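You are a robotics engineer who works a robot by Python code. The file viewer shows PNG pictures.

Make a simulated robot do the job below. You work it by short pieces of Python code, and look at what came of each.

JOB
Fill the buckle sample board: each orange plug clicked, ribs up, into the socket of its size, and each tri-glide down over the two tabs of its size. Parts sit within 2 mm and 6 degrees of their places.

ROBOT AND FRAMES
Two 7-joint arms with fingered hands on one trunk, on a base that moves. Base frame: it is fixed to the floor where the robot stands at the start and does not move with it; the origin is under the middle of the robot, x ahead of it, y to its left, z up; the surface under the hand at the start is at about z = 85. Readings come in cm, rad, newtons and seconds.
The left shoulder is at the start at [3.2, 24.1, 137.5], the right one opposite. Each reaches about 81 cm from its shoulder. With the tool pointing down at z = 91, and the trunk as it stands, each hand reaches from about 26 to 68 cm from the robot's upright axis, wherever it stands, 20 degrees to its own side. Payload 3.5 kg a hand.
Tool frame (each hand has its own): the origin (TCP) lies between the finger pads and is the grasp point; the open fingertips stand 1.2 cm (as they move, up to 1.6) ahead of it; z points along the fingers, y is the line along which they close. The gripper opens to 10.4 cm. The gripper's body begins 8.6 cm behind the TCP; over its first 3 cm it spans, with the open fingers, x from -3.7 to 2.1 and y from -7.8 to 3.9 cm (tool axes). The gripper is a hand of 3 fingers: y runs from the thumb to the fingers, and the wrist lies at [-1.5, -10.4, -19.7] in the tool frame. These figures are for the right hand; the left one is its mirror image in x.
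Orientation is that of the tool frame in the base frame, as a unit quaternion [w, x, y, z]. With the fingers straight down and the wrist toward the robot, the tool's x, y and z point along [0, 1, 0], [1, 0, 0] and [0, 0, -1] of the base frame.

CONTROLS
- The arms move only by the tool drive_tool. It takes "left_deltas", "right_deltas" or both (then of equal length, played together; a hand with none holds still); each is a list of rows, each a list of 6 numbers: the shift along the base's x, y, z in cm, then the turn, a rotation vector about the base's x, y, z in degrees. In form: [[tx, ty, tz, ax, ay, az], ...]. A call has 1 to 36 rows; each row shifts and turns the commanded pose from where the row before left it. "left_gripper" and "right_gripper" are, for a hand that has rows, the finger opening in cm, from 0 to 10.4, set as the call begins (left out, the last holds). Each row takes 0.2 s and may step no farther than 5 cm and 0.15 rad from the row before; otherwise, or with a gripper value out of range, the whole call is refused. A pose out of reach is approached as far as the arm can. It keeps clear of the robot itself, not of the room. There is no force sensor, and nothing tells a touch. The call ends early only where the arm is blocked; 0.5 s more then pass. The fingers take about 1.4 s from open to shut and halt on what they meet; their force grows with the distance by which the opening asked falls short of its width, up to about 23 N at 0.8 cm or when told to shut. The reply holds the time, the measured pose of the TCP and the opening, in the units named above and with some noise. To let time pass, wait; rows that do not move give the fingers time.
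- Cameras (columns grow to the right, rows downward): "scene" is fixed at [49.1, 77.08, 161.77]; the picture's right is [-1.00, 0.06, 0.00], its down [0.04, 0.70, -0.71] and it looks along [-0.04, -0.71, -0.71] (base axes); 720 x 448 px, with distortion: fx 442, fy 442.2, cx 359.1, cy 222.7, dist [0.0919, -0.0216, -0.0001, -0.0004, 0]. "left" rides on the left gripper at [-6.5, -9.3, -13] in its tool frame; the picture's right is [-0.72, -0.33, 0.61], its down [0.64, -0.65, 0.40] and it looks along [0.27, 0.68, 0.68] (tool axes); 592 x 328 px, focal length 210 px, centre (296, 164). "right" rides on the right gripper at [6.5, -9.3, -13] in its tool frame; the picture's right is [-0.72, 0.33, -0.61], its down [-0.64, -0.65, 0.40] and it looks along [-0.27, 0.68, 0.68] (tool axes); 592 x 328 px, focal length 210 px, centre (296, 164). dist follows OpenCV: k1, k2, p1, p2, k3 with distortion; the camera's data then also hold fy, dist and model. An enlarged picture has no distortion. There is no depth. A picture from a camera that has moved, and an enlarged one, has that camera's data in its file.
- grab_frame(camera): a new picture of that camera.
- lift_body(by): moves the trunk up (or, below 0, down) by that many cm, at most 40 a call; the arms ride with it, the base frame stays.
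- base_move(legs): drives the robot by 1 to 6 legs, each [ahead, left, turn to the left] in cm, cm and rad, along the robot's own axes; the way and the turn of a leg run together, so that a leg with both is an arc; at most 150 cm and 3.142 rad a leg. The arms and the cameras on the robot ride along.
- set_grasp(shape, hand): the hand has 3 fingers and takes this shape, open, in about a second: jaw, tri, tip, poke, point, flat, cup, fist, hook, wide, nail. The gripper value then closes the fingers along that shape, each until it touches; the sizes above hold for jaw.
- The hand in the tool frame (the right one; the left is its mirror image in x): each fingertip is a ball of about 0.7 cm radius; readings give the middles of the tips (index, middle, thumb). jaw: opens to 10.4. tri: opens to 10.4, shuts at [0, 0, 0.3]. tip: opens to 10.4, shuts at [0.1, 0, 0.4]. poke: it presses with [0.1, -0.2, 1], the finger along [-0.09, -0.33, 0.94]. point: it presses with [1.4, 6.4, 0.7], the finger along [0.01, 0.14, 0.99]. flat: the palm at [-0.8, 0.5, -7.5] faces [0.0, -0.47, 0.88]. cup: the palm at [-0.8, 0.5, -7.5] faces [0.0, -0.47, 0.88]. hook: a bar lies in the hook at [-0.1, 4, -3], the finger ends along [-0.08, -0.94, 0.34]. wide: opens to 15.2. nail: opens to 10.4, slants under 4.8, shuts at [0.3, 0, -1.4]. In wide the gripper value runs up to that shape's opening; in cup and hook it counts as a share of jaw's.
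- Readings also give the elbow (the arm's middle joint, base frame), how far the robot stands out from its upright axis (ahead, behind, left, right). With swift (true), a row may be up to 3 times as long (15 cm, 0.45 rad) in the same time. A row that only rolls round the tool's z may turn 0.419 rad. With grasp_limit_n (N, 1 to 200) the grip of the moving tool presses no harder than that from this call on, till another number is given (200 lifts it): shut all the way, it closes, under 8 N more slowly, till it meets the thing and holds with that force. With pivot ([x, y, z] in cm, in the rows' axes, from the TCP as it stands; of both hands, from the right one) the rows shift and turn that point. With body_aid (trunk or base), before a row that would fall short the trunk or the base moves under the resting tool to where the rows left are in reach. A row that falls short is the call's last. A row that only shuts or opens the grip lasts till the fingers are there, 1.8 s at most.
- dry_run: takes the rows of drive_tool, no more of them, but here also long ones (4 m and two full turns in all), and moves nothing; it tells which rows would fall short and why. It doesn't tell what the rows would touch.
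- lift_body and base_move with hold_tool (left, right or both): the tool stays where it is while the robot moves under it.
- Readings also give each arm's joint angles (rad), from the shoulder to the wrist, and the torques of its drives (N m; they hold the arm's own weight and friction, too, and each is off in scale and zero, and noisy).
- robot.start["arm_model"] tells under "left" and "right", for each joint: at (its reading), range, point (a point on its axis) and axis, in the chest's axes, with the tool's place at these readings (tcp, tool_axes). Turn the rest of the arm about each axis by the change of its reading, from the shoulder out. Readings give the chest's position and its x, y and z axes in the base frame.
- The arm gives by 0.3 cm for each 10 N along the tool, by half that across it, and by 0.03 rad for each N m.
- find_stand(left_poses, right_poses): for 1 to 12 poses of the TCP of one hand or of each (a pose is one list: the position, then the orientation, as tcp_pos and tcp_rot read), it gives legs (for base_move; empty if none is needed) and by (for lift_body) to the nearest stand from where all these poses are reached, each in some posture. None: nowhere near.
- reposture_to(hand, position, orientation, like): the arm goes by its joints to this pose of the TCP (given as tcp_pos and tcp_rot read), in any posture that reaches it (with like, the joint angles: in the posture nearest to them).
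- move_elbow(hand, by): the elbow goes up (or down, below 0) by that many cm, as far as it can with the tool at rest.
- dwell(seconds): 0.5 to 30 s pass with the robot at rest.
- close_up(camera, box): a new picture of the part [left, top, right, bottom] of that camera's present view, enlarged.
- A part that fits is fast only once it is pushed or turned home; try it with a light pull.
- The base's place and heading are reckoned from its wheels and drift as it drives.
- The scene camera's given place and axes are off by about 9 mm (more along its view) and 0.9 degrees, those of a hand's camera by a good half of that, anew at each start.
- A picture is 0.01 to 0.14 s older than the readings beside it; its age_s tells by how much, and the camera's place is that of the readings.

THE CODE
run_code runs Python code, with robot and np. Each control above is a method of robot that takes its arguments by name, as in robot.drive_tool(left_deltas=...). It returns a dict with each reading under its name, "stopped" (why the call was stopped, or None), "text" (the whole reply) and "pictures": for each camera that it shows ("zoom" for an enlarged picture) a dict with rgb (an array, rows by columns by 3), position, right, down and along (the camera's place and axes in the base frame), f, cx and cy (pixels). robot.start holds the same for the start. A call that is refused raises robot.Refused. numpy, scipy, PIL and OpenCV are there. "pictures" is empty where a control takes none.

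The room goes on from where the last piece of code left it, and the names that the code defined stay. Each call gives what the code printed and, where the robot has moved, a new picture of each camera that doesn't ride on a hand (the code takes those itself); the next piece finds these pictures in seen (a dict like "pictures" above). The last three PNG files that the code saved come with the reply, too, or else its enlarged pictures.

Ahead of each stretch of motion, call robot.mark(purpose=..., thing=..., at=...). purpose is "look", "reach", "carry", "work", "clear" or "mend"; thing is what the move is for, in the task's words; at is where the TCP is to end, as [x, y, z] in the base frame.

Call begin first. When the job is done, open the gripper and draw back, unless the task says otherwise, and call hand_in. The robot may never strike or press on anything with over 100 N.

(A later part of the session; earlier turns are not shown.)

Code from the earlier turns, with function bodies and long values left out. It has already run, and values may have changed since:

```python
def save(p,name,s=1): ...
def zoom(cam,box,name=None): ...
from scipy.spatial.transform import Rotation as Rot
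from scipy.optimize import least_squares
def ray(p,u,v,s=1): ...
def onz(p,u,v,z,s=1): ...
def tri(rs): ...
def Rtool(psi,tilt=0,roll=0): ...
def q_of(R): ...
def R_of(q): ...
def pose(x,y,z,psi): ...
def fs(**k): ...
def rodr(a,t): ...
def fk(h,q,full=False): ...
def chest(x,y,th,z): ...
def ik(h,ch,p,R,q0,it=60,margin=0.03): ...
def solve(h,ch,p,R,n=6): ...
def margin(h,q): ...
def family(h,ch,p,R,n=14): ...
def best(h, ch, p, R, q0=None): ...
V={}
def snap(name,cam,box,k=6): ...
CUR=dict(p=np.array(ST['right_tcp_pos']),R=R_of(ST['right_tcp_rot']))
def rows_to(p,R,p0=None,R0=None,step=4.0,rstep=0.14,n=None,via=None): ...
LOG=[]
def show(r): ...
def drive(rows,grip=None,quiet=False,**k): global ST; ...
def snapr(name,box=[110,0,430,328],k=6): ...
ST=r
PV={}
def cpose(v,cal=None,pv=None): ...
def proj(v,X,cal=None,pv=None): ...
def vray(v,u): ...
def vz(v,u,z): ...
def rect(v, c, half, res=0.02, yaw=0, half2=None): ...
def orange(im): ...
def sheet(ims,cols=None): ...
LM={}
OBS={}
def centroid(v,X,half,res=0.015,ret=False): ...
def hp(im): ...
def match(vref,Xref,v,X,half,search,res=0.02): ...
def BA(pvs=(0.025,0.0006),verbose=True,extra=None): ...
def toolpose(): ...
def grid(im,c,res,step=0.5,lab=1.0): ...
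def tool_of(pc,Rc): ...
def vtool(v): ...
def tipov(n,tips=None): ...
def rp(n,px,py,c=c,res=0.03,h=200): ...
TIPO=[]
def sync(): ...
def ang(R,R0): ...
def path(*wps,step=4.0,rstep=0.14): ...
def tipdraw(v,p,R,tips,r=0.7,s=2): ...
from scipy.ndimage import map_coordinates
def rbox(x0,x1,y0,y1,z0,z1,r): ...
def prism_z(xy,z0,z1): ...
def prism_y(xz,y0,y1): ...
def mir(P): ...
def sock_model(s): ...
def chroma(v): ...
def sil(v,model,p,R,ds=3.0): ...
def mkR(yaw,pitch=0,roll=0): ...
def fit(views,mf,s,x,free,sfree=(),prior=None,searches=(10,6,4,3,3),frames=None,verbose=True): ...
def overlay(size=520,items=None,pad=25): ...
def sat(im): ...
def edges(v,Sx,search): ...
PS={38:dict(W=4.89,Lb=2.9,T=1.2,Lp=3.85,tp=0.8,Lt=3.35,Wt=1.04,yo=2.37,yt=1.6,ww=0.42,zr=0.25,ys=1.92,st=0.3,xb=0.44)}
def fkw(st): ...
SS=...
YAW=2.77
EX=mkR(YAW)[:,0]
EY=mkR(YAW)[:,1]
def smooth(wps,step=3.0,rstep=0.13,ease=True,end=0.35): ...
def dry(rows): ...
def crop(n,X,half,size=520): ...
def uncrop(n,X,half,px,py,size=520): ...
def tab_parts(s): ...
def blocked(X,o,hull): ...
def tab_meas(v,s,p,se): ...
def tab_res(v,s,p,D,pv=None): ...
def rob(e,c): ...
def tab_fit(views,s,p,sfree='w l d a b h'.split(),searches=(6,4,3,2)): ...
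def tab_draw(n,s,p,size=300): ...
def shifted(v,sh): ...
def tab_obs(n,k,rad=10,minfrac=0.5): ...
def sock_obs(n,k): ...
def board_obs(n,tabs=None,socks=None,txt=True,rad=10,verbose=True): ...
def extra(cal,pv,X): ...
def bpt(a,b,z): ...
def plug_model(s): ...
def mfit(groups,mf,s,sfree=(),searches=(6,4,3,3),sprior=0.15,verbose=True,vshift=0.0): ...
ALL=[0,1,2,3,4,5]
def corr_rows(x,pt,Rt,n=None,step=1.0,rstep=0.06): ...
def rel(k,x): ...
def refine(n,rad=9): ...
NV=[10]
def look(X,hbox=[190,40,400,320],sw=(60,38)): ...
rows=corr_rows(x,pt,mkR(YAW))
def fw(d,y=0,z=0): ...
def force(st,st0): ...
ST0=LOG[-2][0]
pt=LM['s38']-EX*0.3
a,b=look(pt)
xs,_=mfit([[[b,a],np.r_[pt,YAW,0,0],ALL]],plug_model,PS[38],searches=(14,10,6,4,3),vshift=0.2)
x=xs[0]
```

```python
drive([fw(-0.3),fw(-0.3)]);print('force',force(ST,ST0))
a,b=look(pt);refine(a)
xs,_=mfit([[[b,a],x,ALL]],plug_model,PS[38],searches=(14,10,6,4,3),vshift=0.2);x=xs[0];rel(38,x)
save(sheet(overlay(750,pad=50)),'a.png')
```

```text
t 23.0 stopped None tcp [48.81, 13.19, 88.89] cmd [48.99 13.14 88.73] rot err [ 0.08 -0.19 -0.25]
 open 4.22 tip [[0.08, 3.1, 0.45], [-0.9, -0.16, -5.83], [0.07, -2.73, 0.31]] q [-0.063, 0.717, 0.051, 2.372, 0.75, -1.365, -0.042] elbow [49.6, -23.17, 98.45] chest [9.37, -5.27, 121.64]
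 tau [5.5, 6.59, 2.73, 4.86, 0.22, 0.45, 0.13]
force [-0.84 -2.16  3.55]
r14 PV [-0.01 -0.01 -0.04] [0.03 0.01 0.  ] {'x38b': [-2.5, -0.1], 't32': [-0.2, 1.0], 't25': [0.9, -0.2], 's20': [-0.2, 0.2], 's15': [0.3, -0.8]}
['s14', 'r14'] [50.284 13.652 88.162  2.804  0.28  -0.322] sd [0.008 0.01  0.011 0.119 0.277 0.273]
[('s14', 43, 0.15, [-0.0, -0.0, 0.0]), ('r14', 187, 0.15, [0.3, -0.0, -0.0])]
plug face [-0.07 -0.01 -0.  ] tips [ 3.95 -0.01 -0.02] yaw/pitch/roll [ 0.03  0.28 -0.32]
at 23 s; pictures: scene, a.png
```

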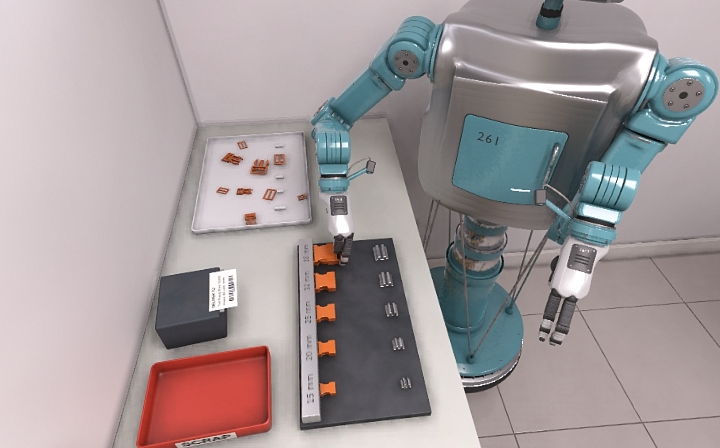

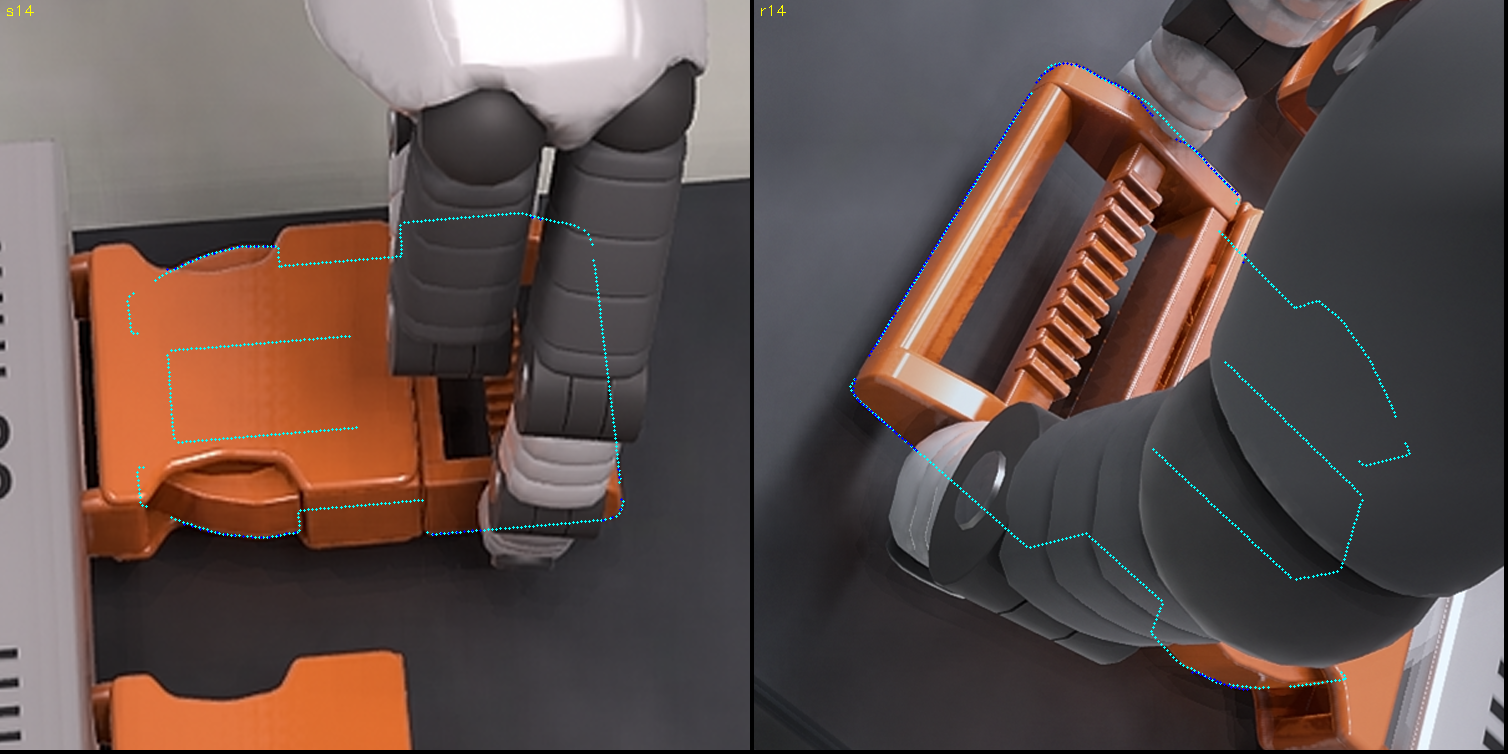

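```python
def scaled(k):
    s=dict(PS[38]);w=SS[k]['W']/SS[38]['W'];t=SS[k]['T']/SS[38]['T'];l={32:0.895,25:0.765,20:0.665,15:0.555}[k]
    for a in 'W Wt yo yt ys'.split(): s[a]*=w
    for a in 'Lb Lp Lt ww st'.split(): s[a]*=l
    for a in 'T tp'.split(): s[a]*=t
    return s
ims=[]
for c in [[70,-20.3,86.1],[78.3,-24.5,86],[73.5,-10.9,85.9],[70.4,-0.5,86]]: ims.append(grid(rect(V['sT0'],c,4,0.02),c,0.02))
for c,n in [([70,-20.3,86.1],'r1'),([70,-20.3,86.1],'r2'),([73.5,-10.9,85.9],'r1'),([70.4,-0.5,86],'r1')]: ims.append(grid(rect(V[n],c,4,0.02),c,0.02))
save(sheet(ims,4),'a.png')
```

```text
at 23 s; pictures: a.png
```

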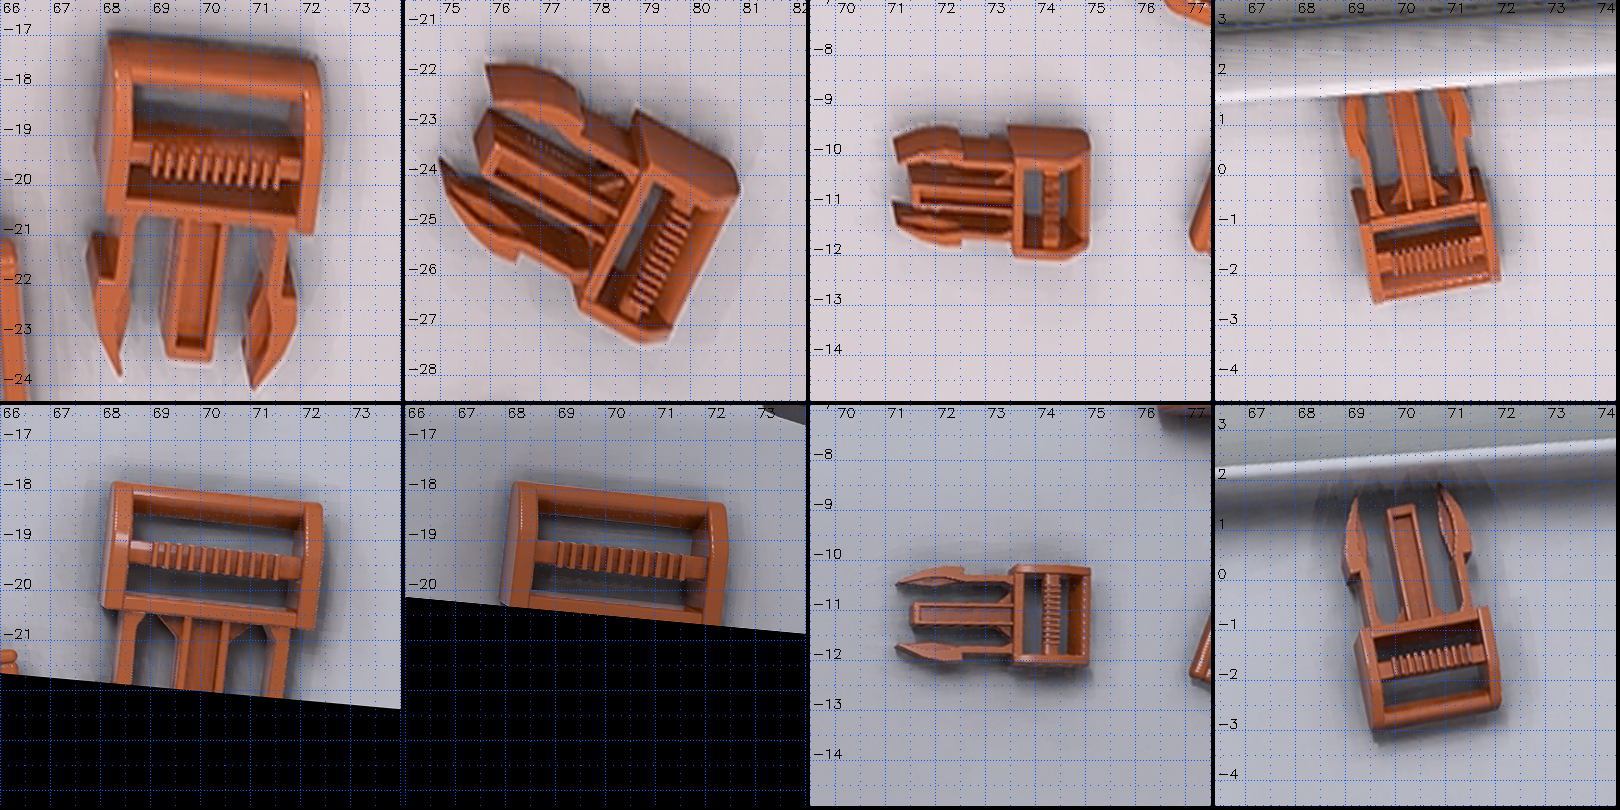

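```python
PX={32:[70.15,-20.55,85.78,-96.5,2.6,0],25:[78.3,-24.75,85.7,152,2.6,0],15:[73.5,-11.08,85.57,180,2.6,0],20:[70.45,-0.8,85.65,99.5,2.6,0]};ims=[]
for k,vs in {32:['sT0','r1','r2'],25:['sT0'],15:['sT0','r1','r2','r3'],20:['sT0','r1','r2','r3']}.items():
    PS[k]=scaled(k)
    xs,PS[k]=mfit([[vs,PX[k],[0,1,3] if k==25 else [0,1,2,3,4],{4:0.5}]],plug_model,PS[k],['W','Lb','T','Lp','Lt','tp','yo','yt','ys','Wt','xb'],searches=(9,6,4,3,3),sprior=0.04,vshift=0.5 if k!=25 else 0);PX[k]=xs[0];ims+=overlay(390,pad=12)
save(sheet(ims,4),'a.png')
```

```text
['sT0', 'r1', 'r2'] [ 70.143 -20.504  85.764 -96.055   2.44    0.   ] sd [0.013 0.018 0.038 0.122 0.36 ]
{'W': 4.195, 'Lb': 2.469, 'T': 1.073, 'Lp': 3.647, 'Lt': 3.158, 'tp': 0.732, 'yo': 2.025, 'yt': 1.345, 'ys': 1.665, 'Wt': 0.907, 'xb': 0.455}
[('sT0', 118, 0.1, [-0.1, -0.1, -0.1]), ('r1', 206, 0.1, [0.1, 0.1, 0.1]), ('r2', 194, 0.07, [-0.1, -0.1, -0.1])]
['sT0'] [ 78.453 -25.073  85.7   153.623   2.6     0.   ] sd [0.04  0.027 0.467]
{'W': 3.238, 'Lb': 2.164, 'T': 0.907, 'Lp': 3.112, 'Lt': 2.695, 'tp': 0.611, 'yo': 1.579, 'yt': 1.059, 'ys': 1.291, 'Wt': 0.717, 'xb': 0.447}
[('sT0', 89, 0.06, [0.0, -0.0, -0.0])]
['sT0', 'r1', 'r2', 'r3'] [ 73.62  -11.04   85.603 179.032   2.603   0.   ] sd [0.013 0.006 0.023 0.094 0.351]
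{'W': 1.939, 'Lb': 1.581, 'T': 0.659, 'Lp': 2.283, 'Lt': 2.007, 'tp': 0.448, 'yo': 0.938, 'yt': 0.626, 'ys': 0.762, 'Wt': 0.42, 'xb': 0.449}
[('sT0', 72, 0.12, [0.2, 0.3, -0.2]), ('r1', 149, 0.15, [-0.3, 0.3, -0.3]), ('r2', 190, 0.34, [-0.4, -0.3, 0.0]), ('r3', 358, 0.26, [0.3, 0.1, 0.1])]
['sT0', 'r1', 'r2', 'r3'] [ 70.577  -0.77   85.652 100.285   2.524   0.   ] sd [0.007 0.022 0.019 0.097 0.3  ]
{'W': 2.611, 'Lb': 1.894, 'T': 0.799, 'Lp': 2.697, 'Lt': 2.371, 'tp': 0.547, 'yo': 1.266, 'yt': 0.848, 'ys': 1.035, 'Wt': 0.583, 'xb': 0.457}
[('sT0', 82, 0.17, [-0.2, -0.1, -0.3]), ('r1', 152, 0.27, [-0.0, -0.0, -0.4]), ('r2', 197, 0.16, [0.1, -0.5, 0.3]), ('r3', 279, 0.13, [0.3, 0.3, 0.1])]
at 23 s; pictures: a.png
```

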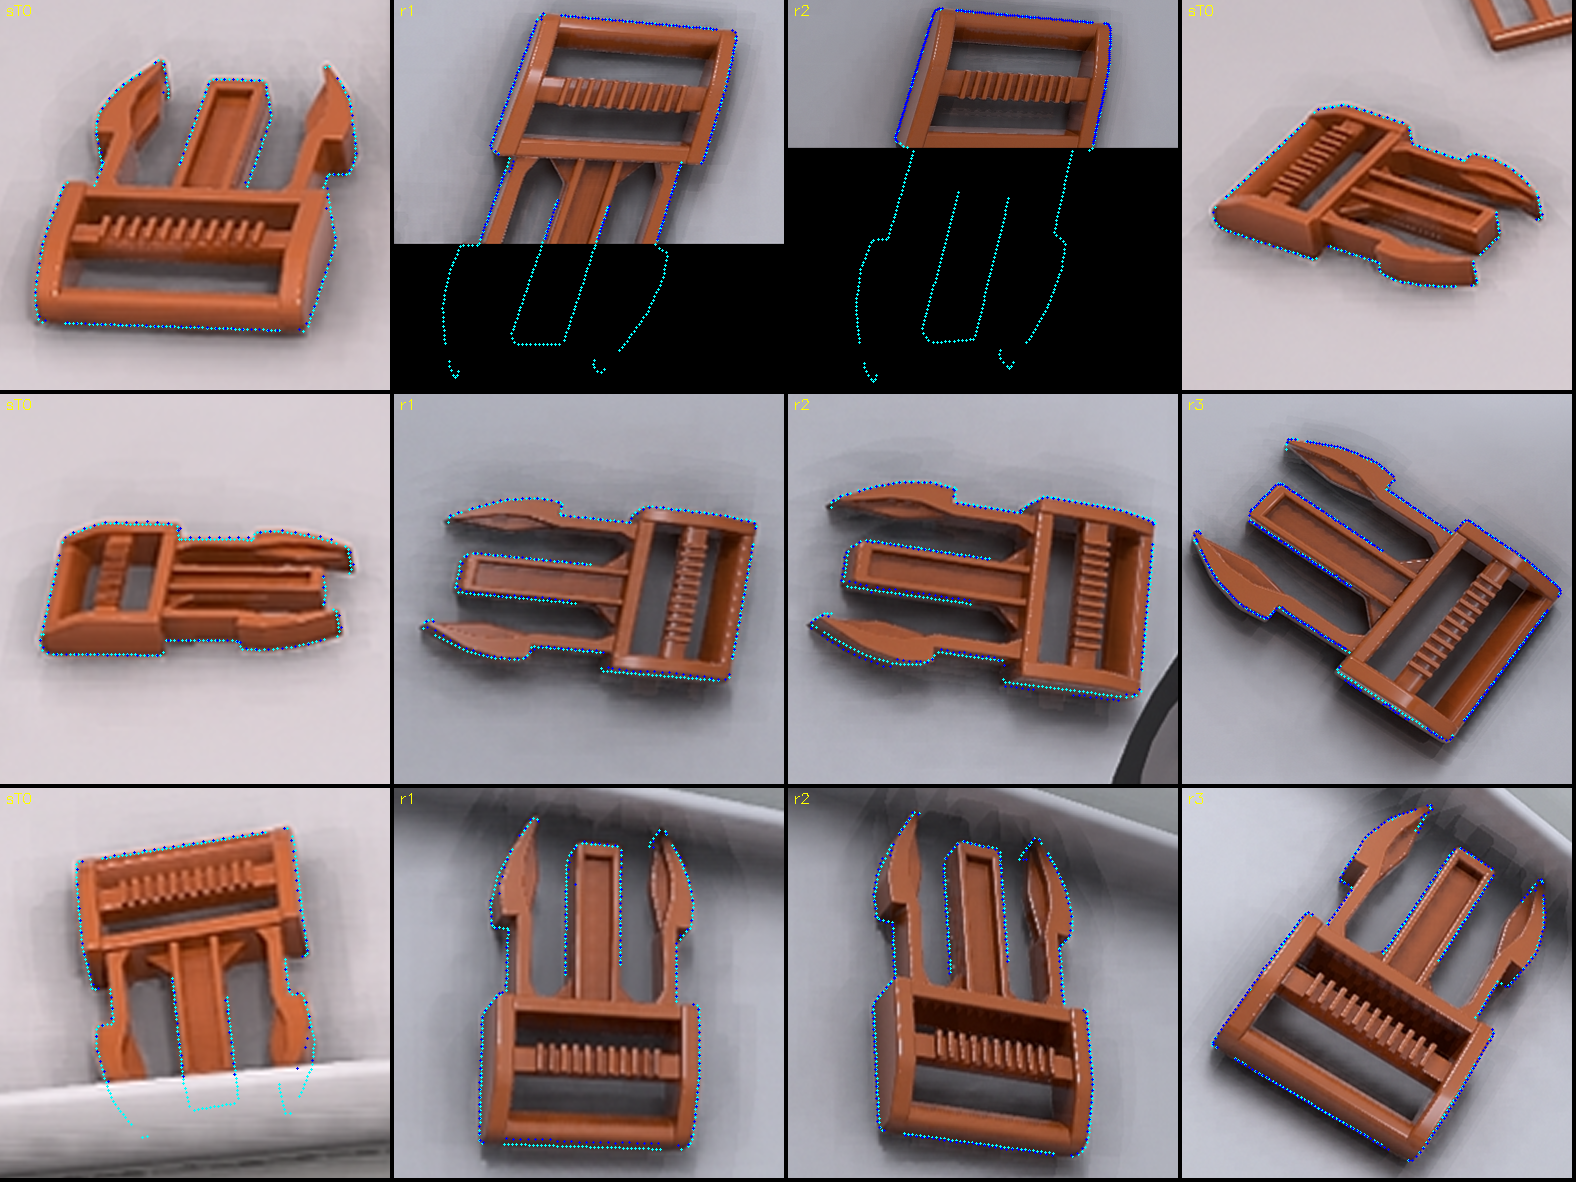

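```python
def vtool(v,pv=True):
    p,R=v['p'],v['R'];e=PV.get(v['name']) if pv else None
    if e is not None: p=p+e[:3];R=Rot.from_rotvec(e[3:]).as_matrix()@R
    return tool_of(p,R)
p,R=vtool(V['r11']);xp=np.array([46.163,13.492,88.103]);print('plug face in tool',R.T@(xp-p),V['r11']['st']['right_fingertips'])
def fkw(st):
    p,R=fk('right',st['right_joint angles']);Rc=Rot.from_matrix(np.array(st['chest axes']).T).as_matrix();return Rc@p+np.array(st['chest position']),Rc@R
for n in ['r1','r2','r3','r6','r11','r12','r13','r14']:
    p,R=vtool(V[n]);st=V[n]['st'];print(n,p,'fk-',fkw(st)[0]-p,'tcp-',np.array(st['right_tcp_pos'])-p,'cmd-',V[n]['cmd'][0]-p)
def simulate(rows):
    ch=(np.array(ST['chest position']),np.array(ST['chest axes']).T);q=np.array(ST['right_joint angles']);p,R=CUR['p'].copy(),CUR['R'].copy();E=[]
    for w in rows:
        p=p+w[:3];R=Rot.from_rotvec(np.radians(w[3:])).as_matrix()@R;q,ok=ik('right',ch,p,R,q);E.append(ch[1]@fk('right',q,True)[2][3]+ch[0])
    E=np.array(E);print('sim elbow end',E[-1],'min y',E[:,1].min().round(1),'min z',E[:,2].min().round(1),'q',q,ok)
def gpose(k,d,lean=0):
    x=PX[k];R=Rtool(x[3]+90,0,lean);return x[:3]+mkR(x[3])@[-d,0,0],R
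g,Rg=gpose(32,1.0);print(g)
rows=smooth([(CUR['p']+[-0.3,0,3.5],CUR['R'],1.5),([53,6,94],Rtool(80),3.5),([68.5,-17,93],Rtool(2),3.5),([g[0],g[1],91],Rg,2)]);dry(rows);simulate(rows)
```

```text
plug face in tool [-1.2   0.41  0.72] [[0.08, 3.1, 0.45], [-0.9, -0.16, -5.83], [0.19, -2.76, 0.37]]
r1 [ 71.12 -10.99 113.64] fk- [-0.27  0.05 -0.01] tcp- [-0.1   0.   -0.01] cmd- [-0.12 -0.01  0.36]
r2 [ 71.02 -10.96  97.83] fk- [-0.12 -0.09  0.15] tcp- [-0.11 -0.03  0.19] cmd- [-0.02 -0.04  0.17]
r3 [77.45 -3.88 91.32] fk- [-0.21 -0.07  0.16] tcp- [-0.17  0.13  0.03] cmd- [-0.15 -0.02  0.18]
r6 [44.03 13.02 89.06] fk- [-0.27 -0.07  0.18] tcp- [-0.25 -0.07  0.02] cmd- [ 0.22  0.03 -0.16]
r11 [44.95 12.98 88.73] fk- [-0.19 -0.13  0.11] tcp- [-0.12 -0.01 -0.  ] cmd- [ 0.17 -0.   -0.1 ]
r12 [46.04 13.   88.76] fk- [-0.23 -0.12  0.12] tcp- [-0.23 -0.01  0.1 ] cmd- [ 0.26 -0.   -0.05]
r13 [49.18 13.1  88.79] fk- [-0.1   0.06  0.14] tcp- [-0.15  0.01  0.07] cmd- [ 0.41  0.07 -0.06]
r14 [49.03 13.09 88.85] fk- [-0.26  0.04  0.14] tcp- [-0.22  0.1   0.04] cmd- [-0.03  0.05 -0.12]
[ 70.25 -19.51  85.76]
18 rows: right hand would fall short: row 6, 7, 9 (row 6: joint 4 at its end (1 is at the shoulder); short by 1.7 cm and 0.087 rad; another posture of the arm reaches the last pose; with body_aid the robot looks for a place from which the rows are in reach)
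sim elbow end [ 39.41 -15.09  92.06] min y -28.1 min z 91.5 q [ 0.16  0.15  1.35  2.25  0.06 -1.76 -0.09] True
at 23 s; pictures: scene
```

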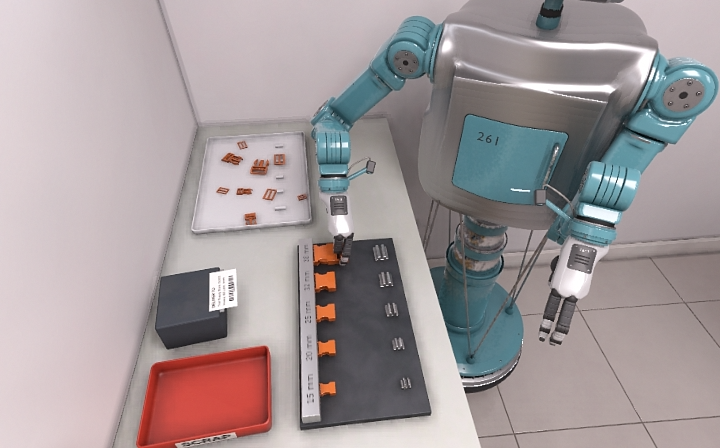

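```python
CUR['p']=vtool(V['r14'])[0]+[0.05,0,-0.05]
robot.mark(purpose='clear',thing='38 mm plug',at=[49,13,92.5])
drive([[0]*6],grip=5.8,quiet=True)
rows=smooth([(CUR['p']+[-0.1,0,1.5],CUR['R'],1.5),(CUR['p']+[1,0,4],Rtool(92),2.5),([59,10,94],Rtool(75),3.5),([68,-3,94],Rtool(45),3.5)])
if dry(rows):
    simulate(rows);robot.mark(purpose='reach',thing='32 mm plug',at=[float(a) for a in g]);drive(rows)
    v=snapr('r15',[0,0,430,328]);save(v,'a.png',0.5)
```

```text
10 rows: every row is in reach
sim elbow end [ 45.82 -29.89  99.88] min y -29.9 min z 99.0 q [-0.34  0.62  0.9   2.23  0.84 -1.51  0.14] True
t 27.1 stopped None tcp [67.61, -3.08, 93.73] cmd [68. -3. 94.] rot err [ 0.21 -0.09 -0.03]
 open 5.9 tip [[0.01, 3.62, 0.52], [-0.89, -0.43, -4.7], [0.01, -3.69, 0.33]] q [-0.347, 0.606, 0.902, 2.244, 0.829, -1.511, 0.138] elbow [45.22, -29.96, 99.48] chest [9.32, -5.25, 121.61]
 tau [1.74, 10.04, 3.04, 3.44, -0.12, 0.39, 0.12]
at 27 s; pictures: scene, a.png
```

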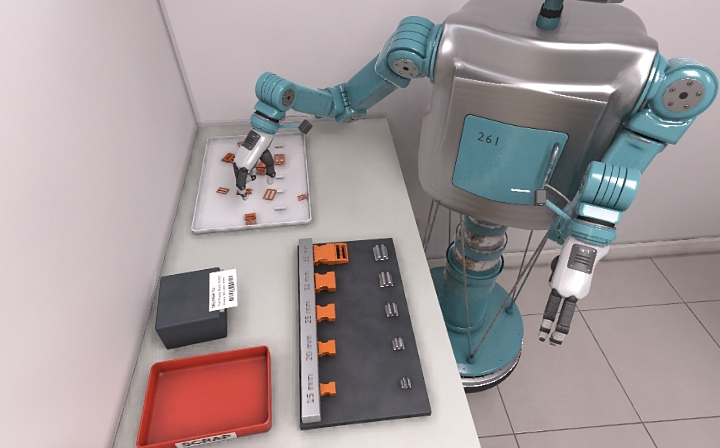

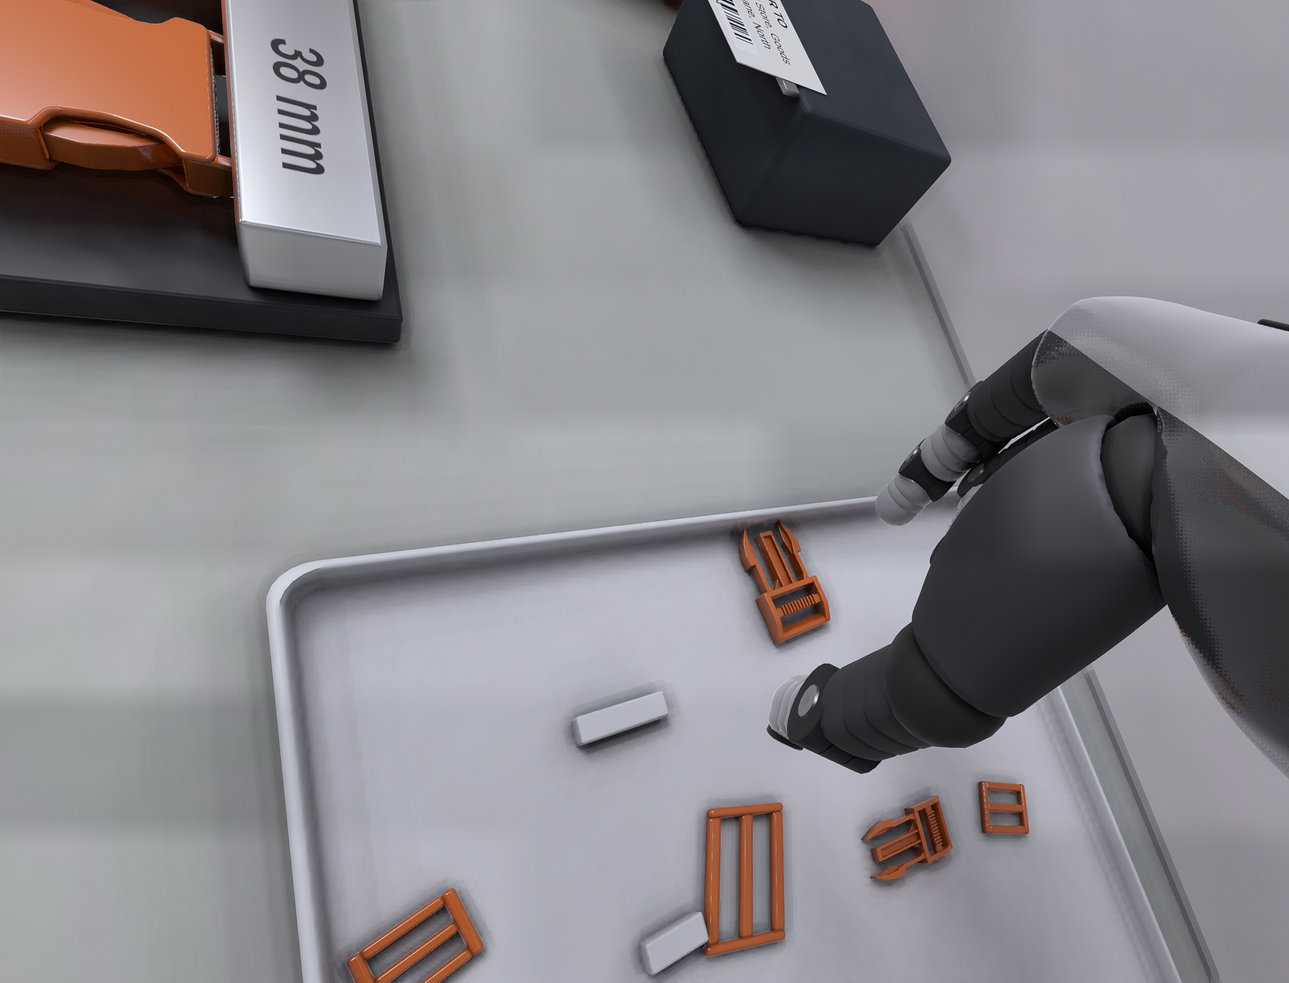

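```python
GC=np.array([0.05,0.22,0])
sync();tg=g-Rg@GC
rows=smooth([([tg[0],tg[1]+2,91.5],Rtool(-2),3.5),([tg[0],tg[1],89.3],Rg,1.8)]);simulate(rows+[[0,0,-2.7,0,0,0]])
if dry(rows):
    drive(rows,grip=5.6)
    v=snapr('r16',[0,0,430,328]);save(v,'a.png',0.5);v=snap('s16','scene',[200,125,320,200])
```

```text
sim elbow end [ 35.49 -30.27  96.26] min y -31.0 min z 96.3 q [-0.42  0.26  1.08  2.18  0.33 -1.46  0.52] True
8 rows: every row is in reach
t 29.1 stopped None tcp [69.81, -19.23, 89.67] cmd [ 70.02 -19.54  89.3 ] rot err [-0.15  0.17 -0.11]
 open 5.63 tip [[0.04, 3.47, 0.36], [-0.89, -0.43, -4.7], [-0.01, -3.62, 0.33]] q [-0.417, 0.314, 1.121, 2.246, 0.37, -1.585, 0.538] elbow [37.27, -30.87, 96.67] chest [9.33, -5.26, 121.61]
 tau [-0.56, 7.77, 3.05, 4.25, -0.15, 0.32, 0.14]
at 29 s; pictures: scene, a.png
```

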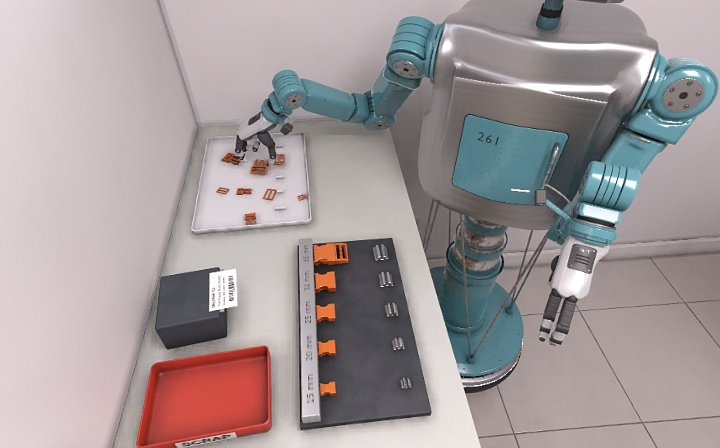

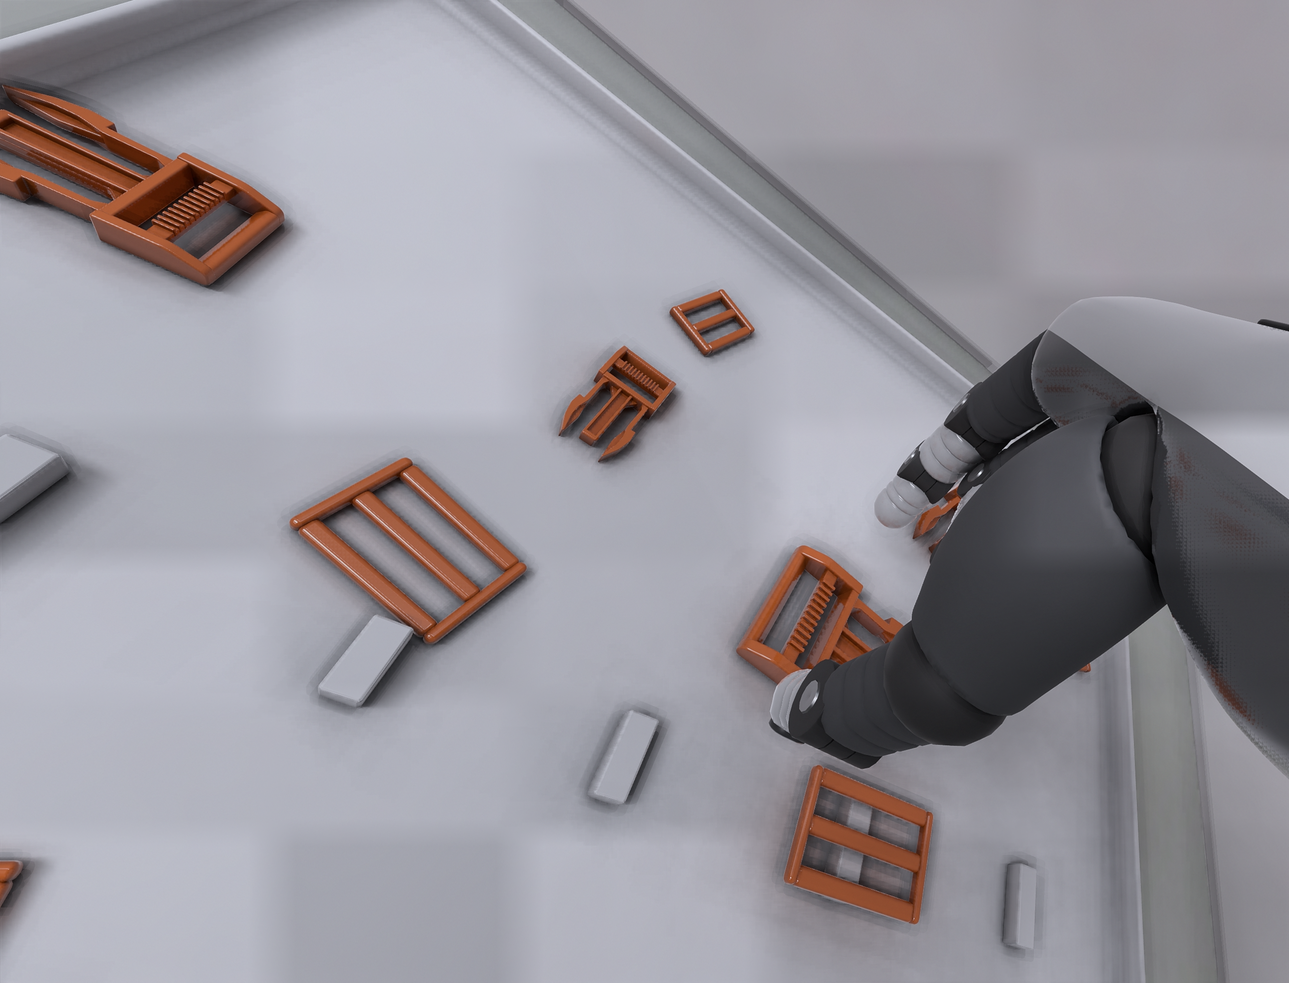

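```python
def glide_model(s):
    L,W,t,rw,bw,cw,e=[s[k] for k in 'L W t rw bw cw e'.split()];al=lambda X:np.ones(len(X),bool);r=min(t,rw)*0.48
    rail=rbox(-W/2,W/2,L/2-rw,L/2,-t/2,t/2,r);tb=t*s.get('tb',1.0);r2=min(tb,bw)*0.48
    bar=rbox(W/2-e-bw,W/2-e,-L/2+rw*.3,L/2-rw*.3,-tb/2,tb/2,r2);cb=rbox(-cw/2,cw/2,-L/2+rw*.3,L/2-rw*.3,-tb/2,tb/2,min(tb,cw)*.48)
    return [(rail,al),(mir(rail),al),(bar,al),(bar*[-1,1,1],al),(cb,al)]
GS={};GX={};GN={38:'gB',32:'gD',25:'gA',20:'gC',15:'gE'}
for k,(L,W,X,yaw,vs) in {38:(4.65,2.95,[65.1,-23.2,86.15],4,['sT0','r16']),32:(3.95,2.62,LM['gD'],-13,['sT0','r1','r2','r3','r15','r16']),25:(3.25,2.28,[76.4,-31.8,85.4],21,['sT0']),20:(2.62,2.02,LM['gC'],70,['sT0','r1','r3','r15','r16']),15:(2.05,1.72,LM['gE'],109,['sT0','r1','r2'])}.items():
    X=np.array(X,float)
    if k in(38,25): X=centroid(V['sT0'],X,3.3)
    GS[k]=dict(L=L,W=W,t=0.1*W,rw=0.12*W,bw=0.15*W,cw=0.15*W,e=0.02);GX[k]=np.r_[X,yaw,0,0]
    xs,GS[k]=mfit([[vs,GX[k],[0,1,3] if k==25 else [0,1,2,3]]],glide_model,GS[k],['L','W','t','rw','bw','cw','e'],searches=(8,5,3,2),sprior=0.3 if k!=25 else 0.05,vshift=3 if k!=25 else 0);GX[k]=xs[0];ims=(ims if k!=38 else [])+overlay(310,pad=8)[-3:]
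save(sheet(ims,5),'a.png')
```

```text
['sT0', 'r16'] [ 65.132 -23.689  86.071   4.1     0.      0.   ] sd [0.034 0.073 0.096 0.072]
{'L': 4.54, 'W': 2.974, 't': 0.365, 'rw': 0.34, 'bw': 0.473, 'cw': 0.48, 'e': 0.015}
[('sT0', 161, 0.08, [-0.1, 1.9, 0.6]), ('r16', 687, 0.07, [0.0, -0.0, -0.6])]
['sT0', 'r1', 'r2', 'r3', 'r15', 'r16'] [ 66.685  -9.728  85.476 -13.964   0.      0.   ] sd [0.018 0.017 0.035 0.055]
{'L': 3.87, 'W': 2.674, 't': 0.389, 'rw': 0.267, 'bw': 0.455, 'cw': 0.448, 'e': -0.004}
[('sT0', 155, 0.16, [-0.3, 0.3, -0.0]), ('r1', 376, 0.1, [-0.4, -0.4, -0.7]), ('r2', 502, 0.1, [-0.7, -0.5, -0.8]), ('r3', 1025, 0.26, [0.4, 0.5, -0.3]), ('r15', 479, 0.14, [0.3, 0.4, 3.5]), ('r16', 1, 2.29, [-0.0, -0.3, 0.4])]
['sT0'] [ 76.265 -31.828  85.4    21.1     0.      0.   ] sd [0.011 0.02  0.635]
{'L': 3.353, 'W': 2.291, 't': 0.232, 'rw': 0.279, 'bw': 0.333, 'cw': 0.337, 'e': 0.02}
[('sT0', 109, 0.1, [0.1, -0.0, -0.0])]
['sT0', 'r1', 'r3', 'r15', 'r16'] [ 78.801 -11.819  85.603  69.859   0.      0.   ] sd [0.046 0.022 0.068 0.138]
{'L': 2.653, 'W': 2.008, 't': 0.373, 'rw': 0.273, 'bw': 0.29, 'cw': 0.255, 'e': 0.011}
[('sT0', 102, 0.14, [-0.5, -0.4, 2.3]), ('r1', 192, 0.24, [0.0, -0.2, -1.4]), ('r3', 367, 0.31, [0.1, 1.9, -1.6]), ('r15', 219, 0.26, [0.2, -1.8, 1.2]), ('r16', 94, 0.11, [0.1, 1.3, 0.2])]
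['sT0', 'r1', 'r2'] [ 58.354  -8.24   85.483 108.899   0.      0.   ] sd [0.034 0.049 0.125 0.196]
{'L': 2.169, 'W': 1.704, 't': 0.288, 'rw': 0.27, 'bw': 0.256, 'cw': 0.247, 'e': 0.015}
[('sT0', 42, 0.38, [0.3, 0.3, -0.1]), ('r1', 247, 0.2, [-0.2, 0.0, -0.3]), ('r2', 383, 0.19, [0.3, 0.1, 0.5])]
at 29 s; pictures: a.png
```

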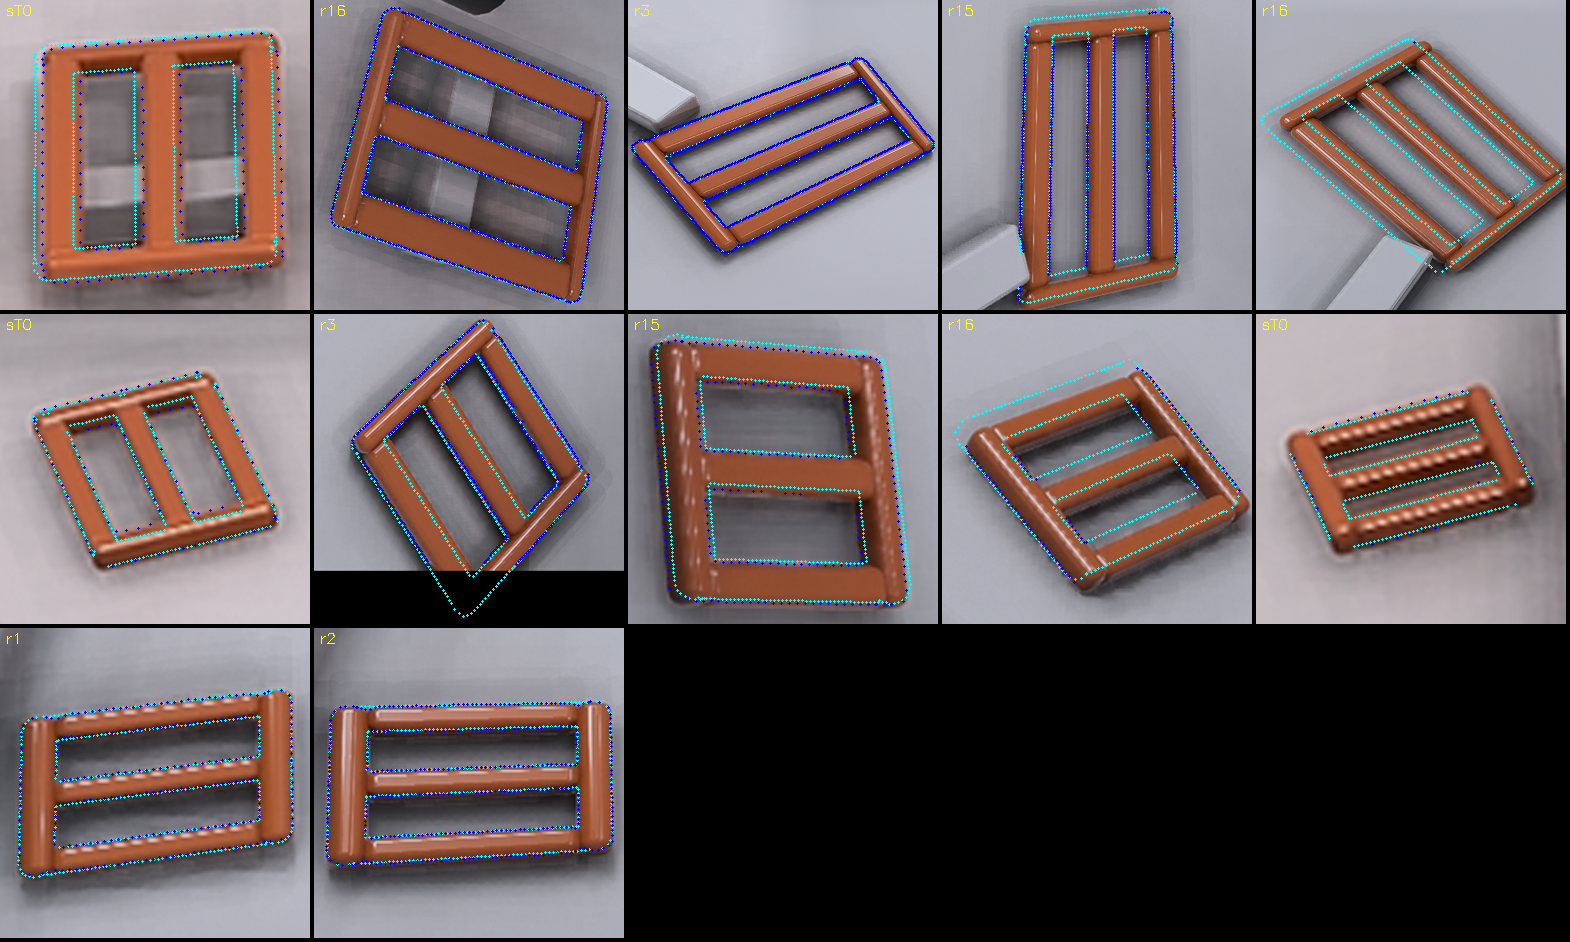

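```python
def coarse(v,M,p,R,rad):
    Sx=sil(v,M,p,R,ds=4);ch,_=chroma(v)
    if not len(Sx): return None
    g=np.arange(-rad,rad+.1,1.5);G=np.stack(np.meshgrid(g,g),-1).reshape(-1,2);xy=Sx[None,:,4:6]+G[:,None];N=Sx[None,:,6:8]*2.5
    f=lambda q:np.clip(map_coordinates(ch,[q[...,1],q[...,0]],order=1,cval=20),10,45)
    return G[np.argmax((f(xy-N)-f(xy+N)).mean(1))]
def part_obs(n,l,M,x,rad=20,minfrac=0.45):
    v=V[n];p,R=x[:3],mkR(*x[3:]);H,W=v['rgb'].shape[:2]
    if ((p-cpose(v)[0])@cpose(v)[1][:,2])<3: return None
    u=proj(v,p)
    if not(0<u[0]<W and 0<u[1]<H): return None
    sh=coarse(v,M,p,R,rad)
    if sh is None: return None
    b=0
    for se in(4,3,2):
        w=shifted(v,sh);Sx=sil(w,M,p,R);d=edges(w,Sx,se);ok=np.isfinite(d)
        if ok.sum()<max(20,minfrac*len(d)): return None
        a=least_squares(lambda a:np.r_[rob(Sx[ok,6:8]@a[:2]+a[2]-d[ok],max(.7,se/4)),a[2]*3],[0,0,0]).x;sh=sh+a[:2]
    if np.median(np.abs(d[ok]-a[2]))>1.0: return None
    return u+sh,sh
GONE=set(['p38'])
def parts():
    for k in PX:
        if 'p%d'%k not in GONE: yield 'p%d'%k,plug_model(PS[k]),PX[k]
    for k in GX:
        if GN[k] not in GONE: yield GN[k],glide_model(GS[k]),GX[k]
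def tray_obs(n,rad=20,verbose=True,skip=()):
    msg=[]
    for l,M,x in parts():
        if l in skip: continue
        if l in LM: x[:3]=LM[l]
        o=part_obs(n,l,M,x,rad)
        if o is not None: OBS[n,l]=np.r_[o[0],0.7 if V[n]['cam']=='scene' else 1.0];LM.setdefault(l,x[:3].copy());msg.append((l,np.round(o[1],1).tolist()))
    if verbose: print(n,msg)
for n in ['sT0','r1','r2','r3','r15','r16']: tray_obs(n)
board_obs('r15',socks=[])
for n in ['r12','r13','r14']:
    for k in [k for k in OBS if k[0]==n]: OBS.pop(k)
def extra(cal,pv,X):
    r=[]
    for ls,sg in(([l for l in X if l[0]=='x'],0.01),([l for l in X if l[0]=='t'],0.02),([l for l in X if l[0]=='s'],0.02)):
        zs=np.array([X[l][2] for l in ls]);r+=list((zs-zs.mean())/sg)
    zs=np.array([X[l][2]-h for l,h in {'gC':.14,'gD':.16,'gE':.125,'gA':.15,'p32':.535,'p25':.455,'p20':.4,'p15':.33}.items() if l in X]);r+=list((zs-zs.mean())/0.04)
    for n,Xt,u in TIPO: r+=list((proj(V[n],Xt,cal,{})-u)/15)
    return np.array(r)
sX=BA(pvs=(0.06,0.001),extra=extra)
for l in LM:
    if l[0] in 'pgs': print(l,LM[l])
```

```text
sT0 [('p32', [-0.1, -0.1]), ('p25', [0.0, 0.0]), ('p15', [0.4, -0.3]), ('p20', [-0.2, -0.6]), ('gB', [2.2, 0.7]), ('gD', [-0.1, -0.1]), ('gA', [-0.0, -0.0]), ('gC', [0.2, -0.1])]
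r1 [('p32', [0.1, 0.2]), ('p15', [0.4, -0.4]), ('p20', [0.0, -1.8]), ('gD', [0.0, -0.2]), ('gC', [0.1, -0.5]), ('gE', [-0.1, -0.7])]
r2 [('p15', [-1.2, 0.9]), ('p20', [-0.6, 0.5]), ('gD', [0.0, 0.1]), ('gE', [-0.2, -0.1])]
r3 [('p15', [0.0, 0.1]), ('p20', [0.4, 0.0]), ('gD', [0.8, 1.5]), ('gC', [2.2, 0.2])]
r15 [('p15', [2.5, 6.6]), ('p20', [1.2, 2.2]), ('gD', [1.4, 7.5]), ('gC', [2.0, 4.2]), ('gE', [1.1, 9.4])]
r16 [('p32', [7.4, -2.5]), ('p15', [15.2, 4.5]), ('p20', [30.6, 6.8]), ('gB', [-0.1, -0.7]), ('gC', [9.9, 4.2])]
r15 [('x38a', [0.1, -0.3]), ('x38b', [-0.0, 0.0]), ('l2', [2.0, 0.5])]
cost 23.7 n 166
right [ 0.48  0.71 -0.32] [-0.03 -0.24  0.35] +- [0.11 0.08 0.13] [0.07 0.07 0.07]
scene [-0.17 -0.25 -0.45] [-0.53  0.4  -0.13] +- [0.22 0.18 0.19] [0.07 0.11 0.1 ]
  sT0 7 rms px 0.2
  r1 24 rms px 0.4 [ 0.   -0.07 -0.03] [ 0.    0.02 -0.03]
  r2 10 rms px 0.3 [0.06 0.02 0.01] [ 0.   -0.01 -0.05]
  sB0 20 rms px 0.2
  r0 14 rms px 0.2 [-0.03 -0.02 -0.03] [-0.04  0.02  0.06]
  r3 7 rms px 0.3 [-0.04 -0.02  0.08] [0.03 0.01 0.01]
  sL0 3 rms px 0.0
  r6 6 rms px 0.3 [ 0.01  0.03 -0.02] [-0.06 -0.03  0.  ]
  r11 8 rms px 0.2 [-0.01  0.01 -0.03] [ 0.06  0.04 -0.02]
  r15 8 rms px 0.4 [ 0.06  0.04 -0.05] [ 0.01 -0.03  0.  ]
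  r16 5 rms px 0.4 [-0.04  0.02  0.06] [-0.01  0.    0.02]
gC [ 78.82 -11.89  85.53]
gD [66.64 -9.84 85.53]
gE [58.34 -8.37 85.52]
s38 [50.32 13.53 88.22]
s32 [50.4  21.05 88.22]
s25 [50.61 28.58 88.22]
s20 [50.69 36.09 88.22]
s15 [50.82 43.62 88.22]
p32 [ 70.11 -20.6   85.86]
p25 [ 78.45 -25.07  85.7 ]
p15 [ 73.58 -11.18  85.68]
p20 [70.54 -0.88 85.73]
gB [ 64.97 -23.62  86.23]
gA [ 76.26 -31.83  85.4 ]
at 29 s; pictures: none, as the robot has not moved
```

```python
xs,_=mfit([[['s11','r11'],[46.12,13.39,88.15,2.87,0.27,-0.2],ALL]],plug_model,PS[38],searches=(6,4,3),vshift=0.2)
p,R=vtool(V['r11']);print('plug face in tool',R.T@(xs[0][:3]-p))
xs,_=mfit([[['sT0','r1','r2','r16'],np.r_[LM['p32'],PX[32][3:]],[0,1,2,3,4]]],plug_model,PS[32],searches=(5,3,3),vshift=0.5);PX[32]=xs[0]
g,Rg=gpose(32,1.0);p,R=vtool(V['r16']);print(g,p,toolpose()[0],ang(R,Rg))
```

```text
['s11', 'r11'] [46.12  13.364 88.158  2.874  0.226 -0.191] sd [0.007 0.008 0.009 0.105 0.206 0.24 ]
[('s11', 152, 0.09, [0.0, 0.1, 0.0]), ('r11', 212, 0.13, [0.0, 0.0, 0.0])]
plug face in tool [-1.18  0.28  0.66]
['sT0', 'r1', 'r2', 'r16'] [ 70.13  -20.625  85.793 -96.152   2.325   0.   ] sd [0.01  0.007 0.022 0.1   0.243]
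[('sT0', 117, 0.09, [-0.1, 0.1, -0.4]), ('r1', 206, 0.19, [0.2, -0.3, 0.4]), ('r2', 195, 0.07, [0.1, 0.0, 0.1]), ('r16', 210, 0.19, [0.0, -0.5, -0.4])]
[ 70.24 -19.63  85.79] [ 69.86 -19.22  89.6 ] [ 69.9  -19.24  89.54] [-0.25  0.23 -0.05]
at 29 s; pictures: none, as the robot has not moved
```

```python
GC=np.array([0.05,0.15,0]);CUR['p'],CUR['R']=vtool(V['r16']);tg=g-Rg@GC;tg[2]=86.58
rows=smooth([([tg[0],tg[1],88.0],Rg,1.6),(tg,Rg,0.9)])
drive(rows,grip=5.6);p,R=toolpose();print(p,fkw(ST)[0],tg)
a,b=look(g,hbox=[190,100,400,320]);tray_obs(a)
save(sheet([tipdraw(V[b],p,R,ST['right_fingertips'],s=2)[150:850,350:1100],tipdraw(V[a],p,R,ST['right_fingertips'],s=1)[250:950,250:950]]),'a.png')
```

```text
t 30.0 stopped None tcp [70.13, -19.73, 86.7] cmd [ 70.08 -19.66  86.58] rot err [-0.17 -0.15  0.15]
 open 5.63 tip [[0.04, 3.47, 0.36], [-0.89, -0.43, -4.7], [-0.01, -3.62, 0.33]] q [-0.419, 0.262, 1.084, 2.183, 0.328, -1.468, 0.515] elbow [35.3, -30.37, 95.92] chest [9.33, -5.27, 121.61]
 tau [-1.51, 7.47, 2.96, 4.08, -0.22, 0.5, 0.05]
[ 70.13 -19.79  86.54] [ 70.07 -19.77  86.8 ] [ 70.08 -19.66  86.58]
r15 [('p15', [5.0, 8.6]), ('gB', [-0.3, -2.8])]
at 30 s; pictures: scene, a.png
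```

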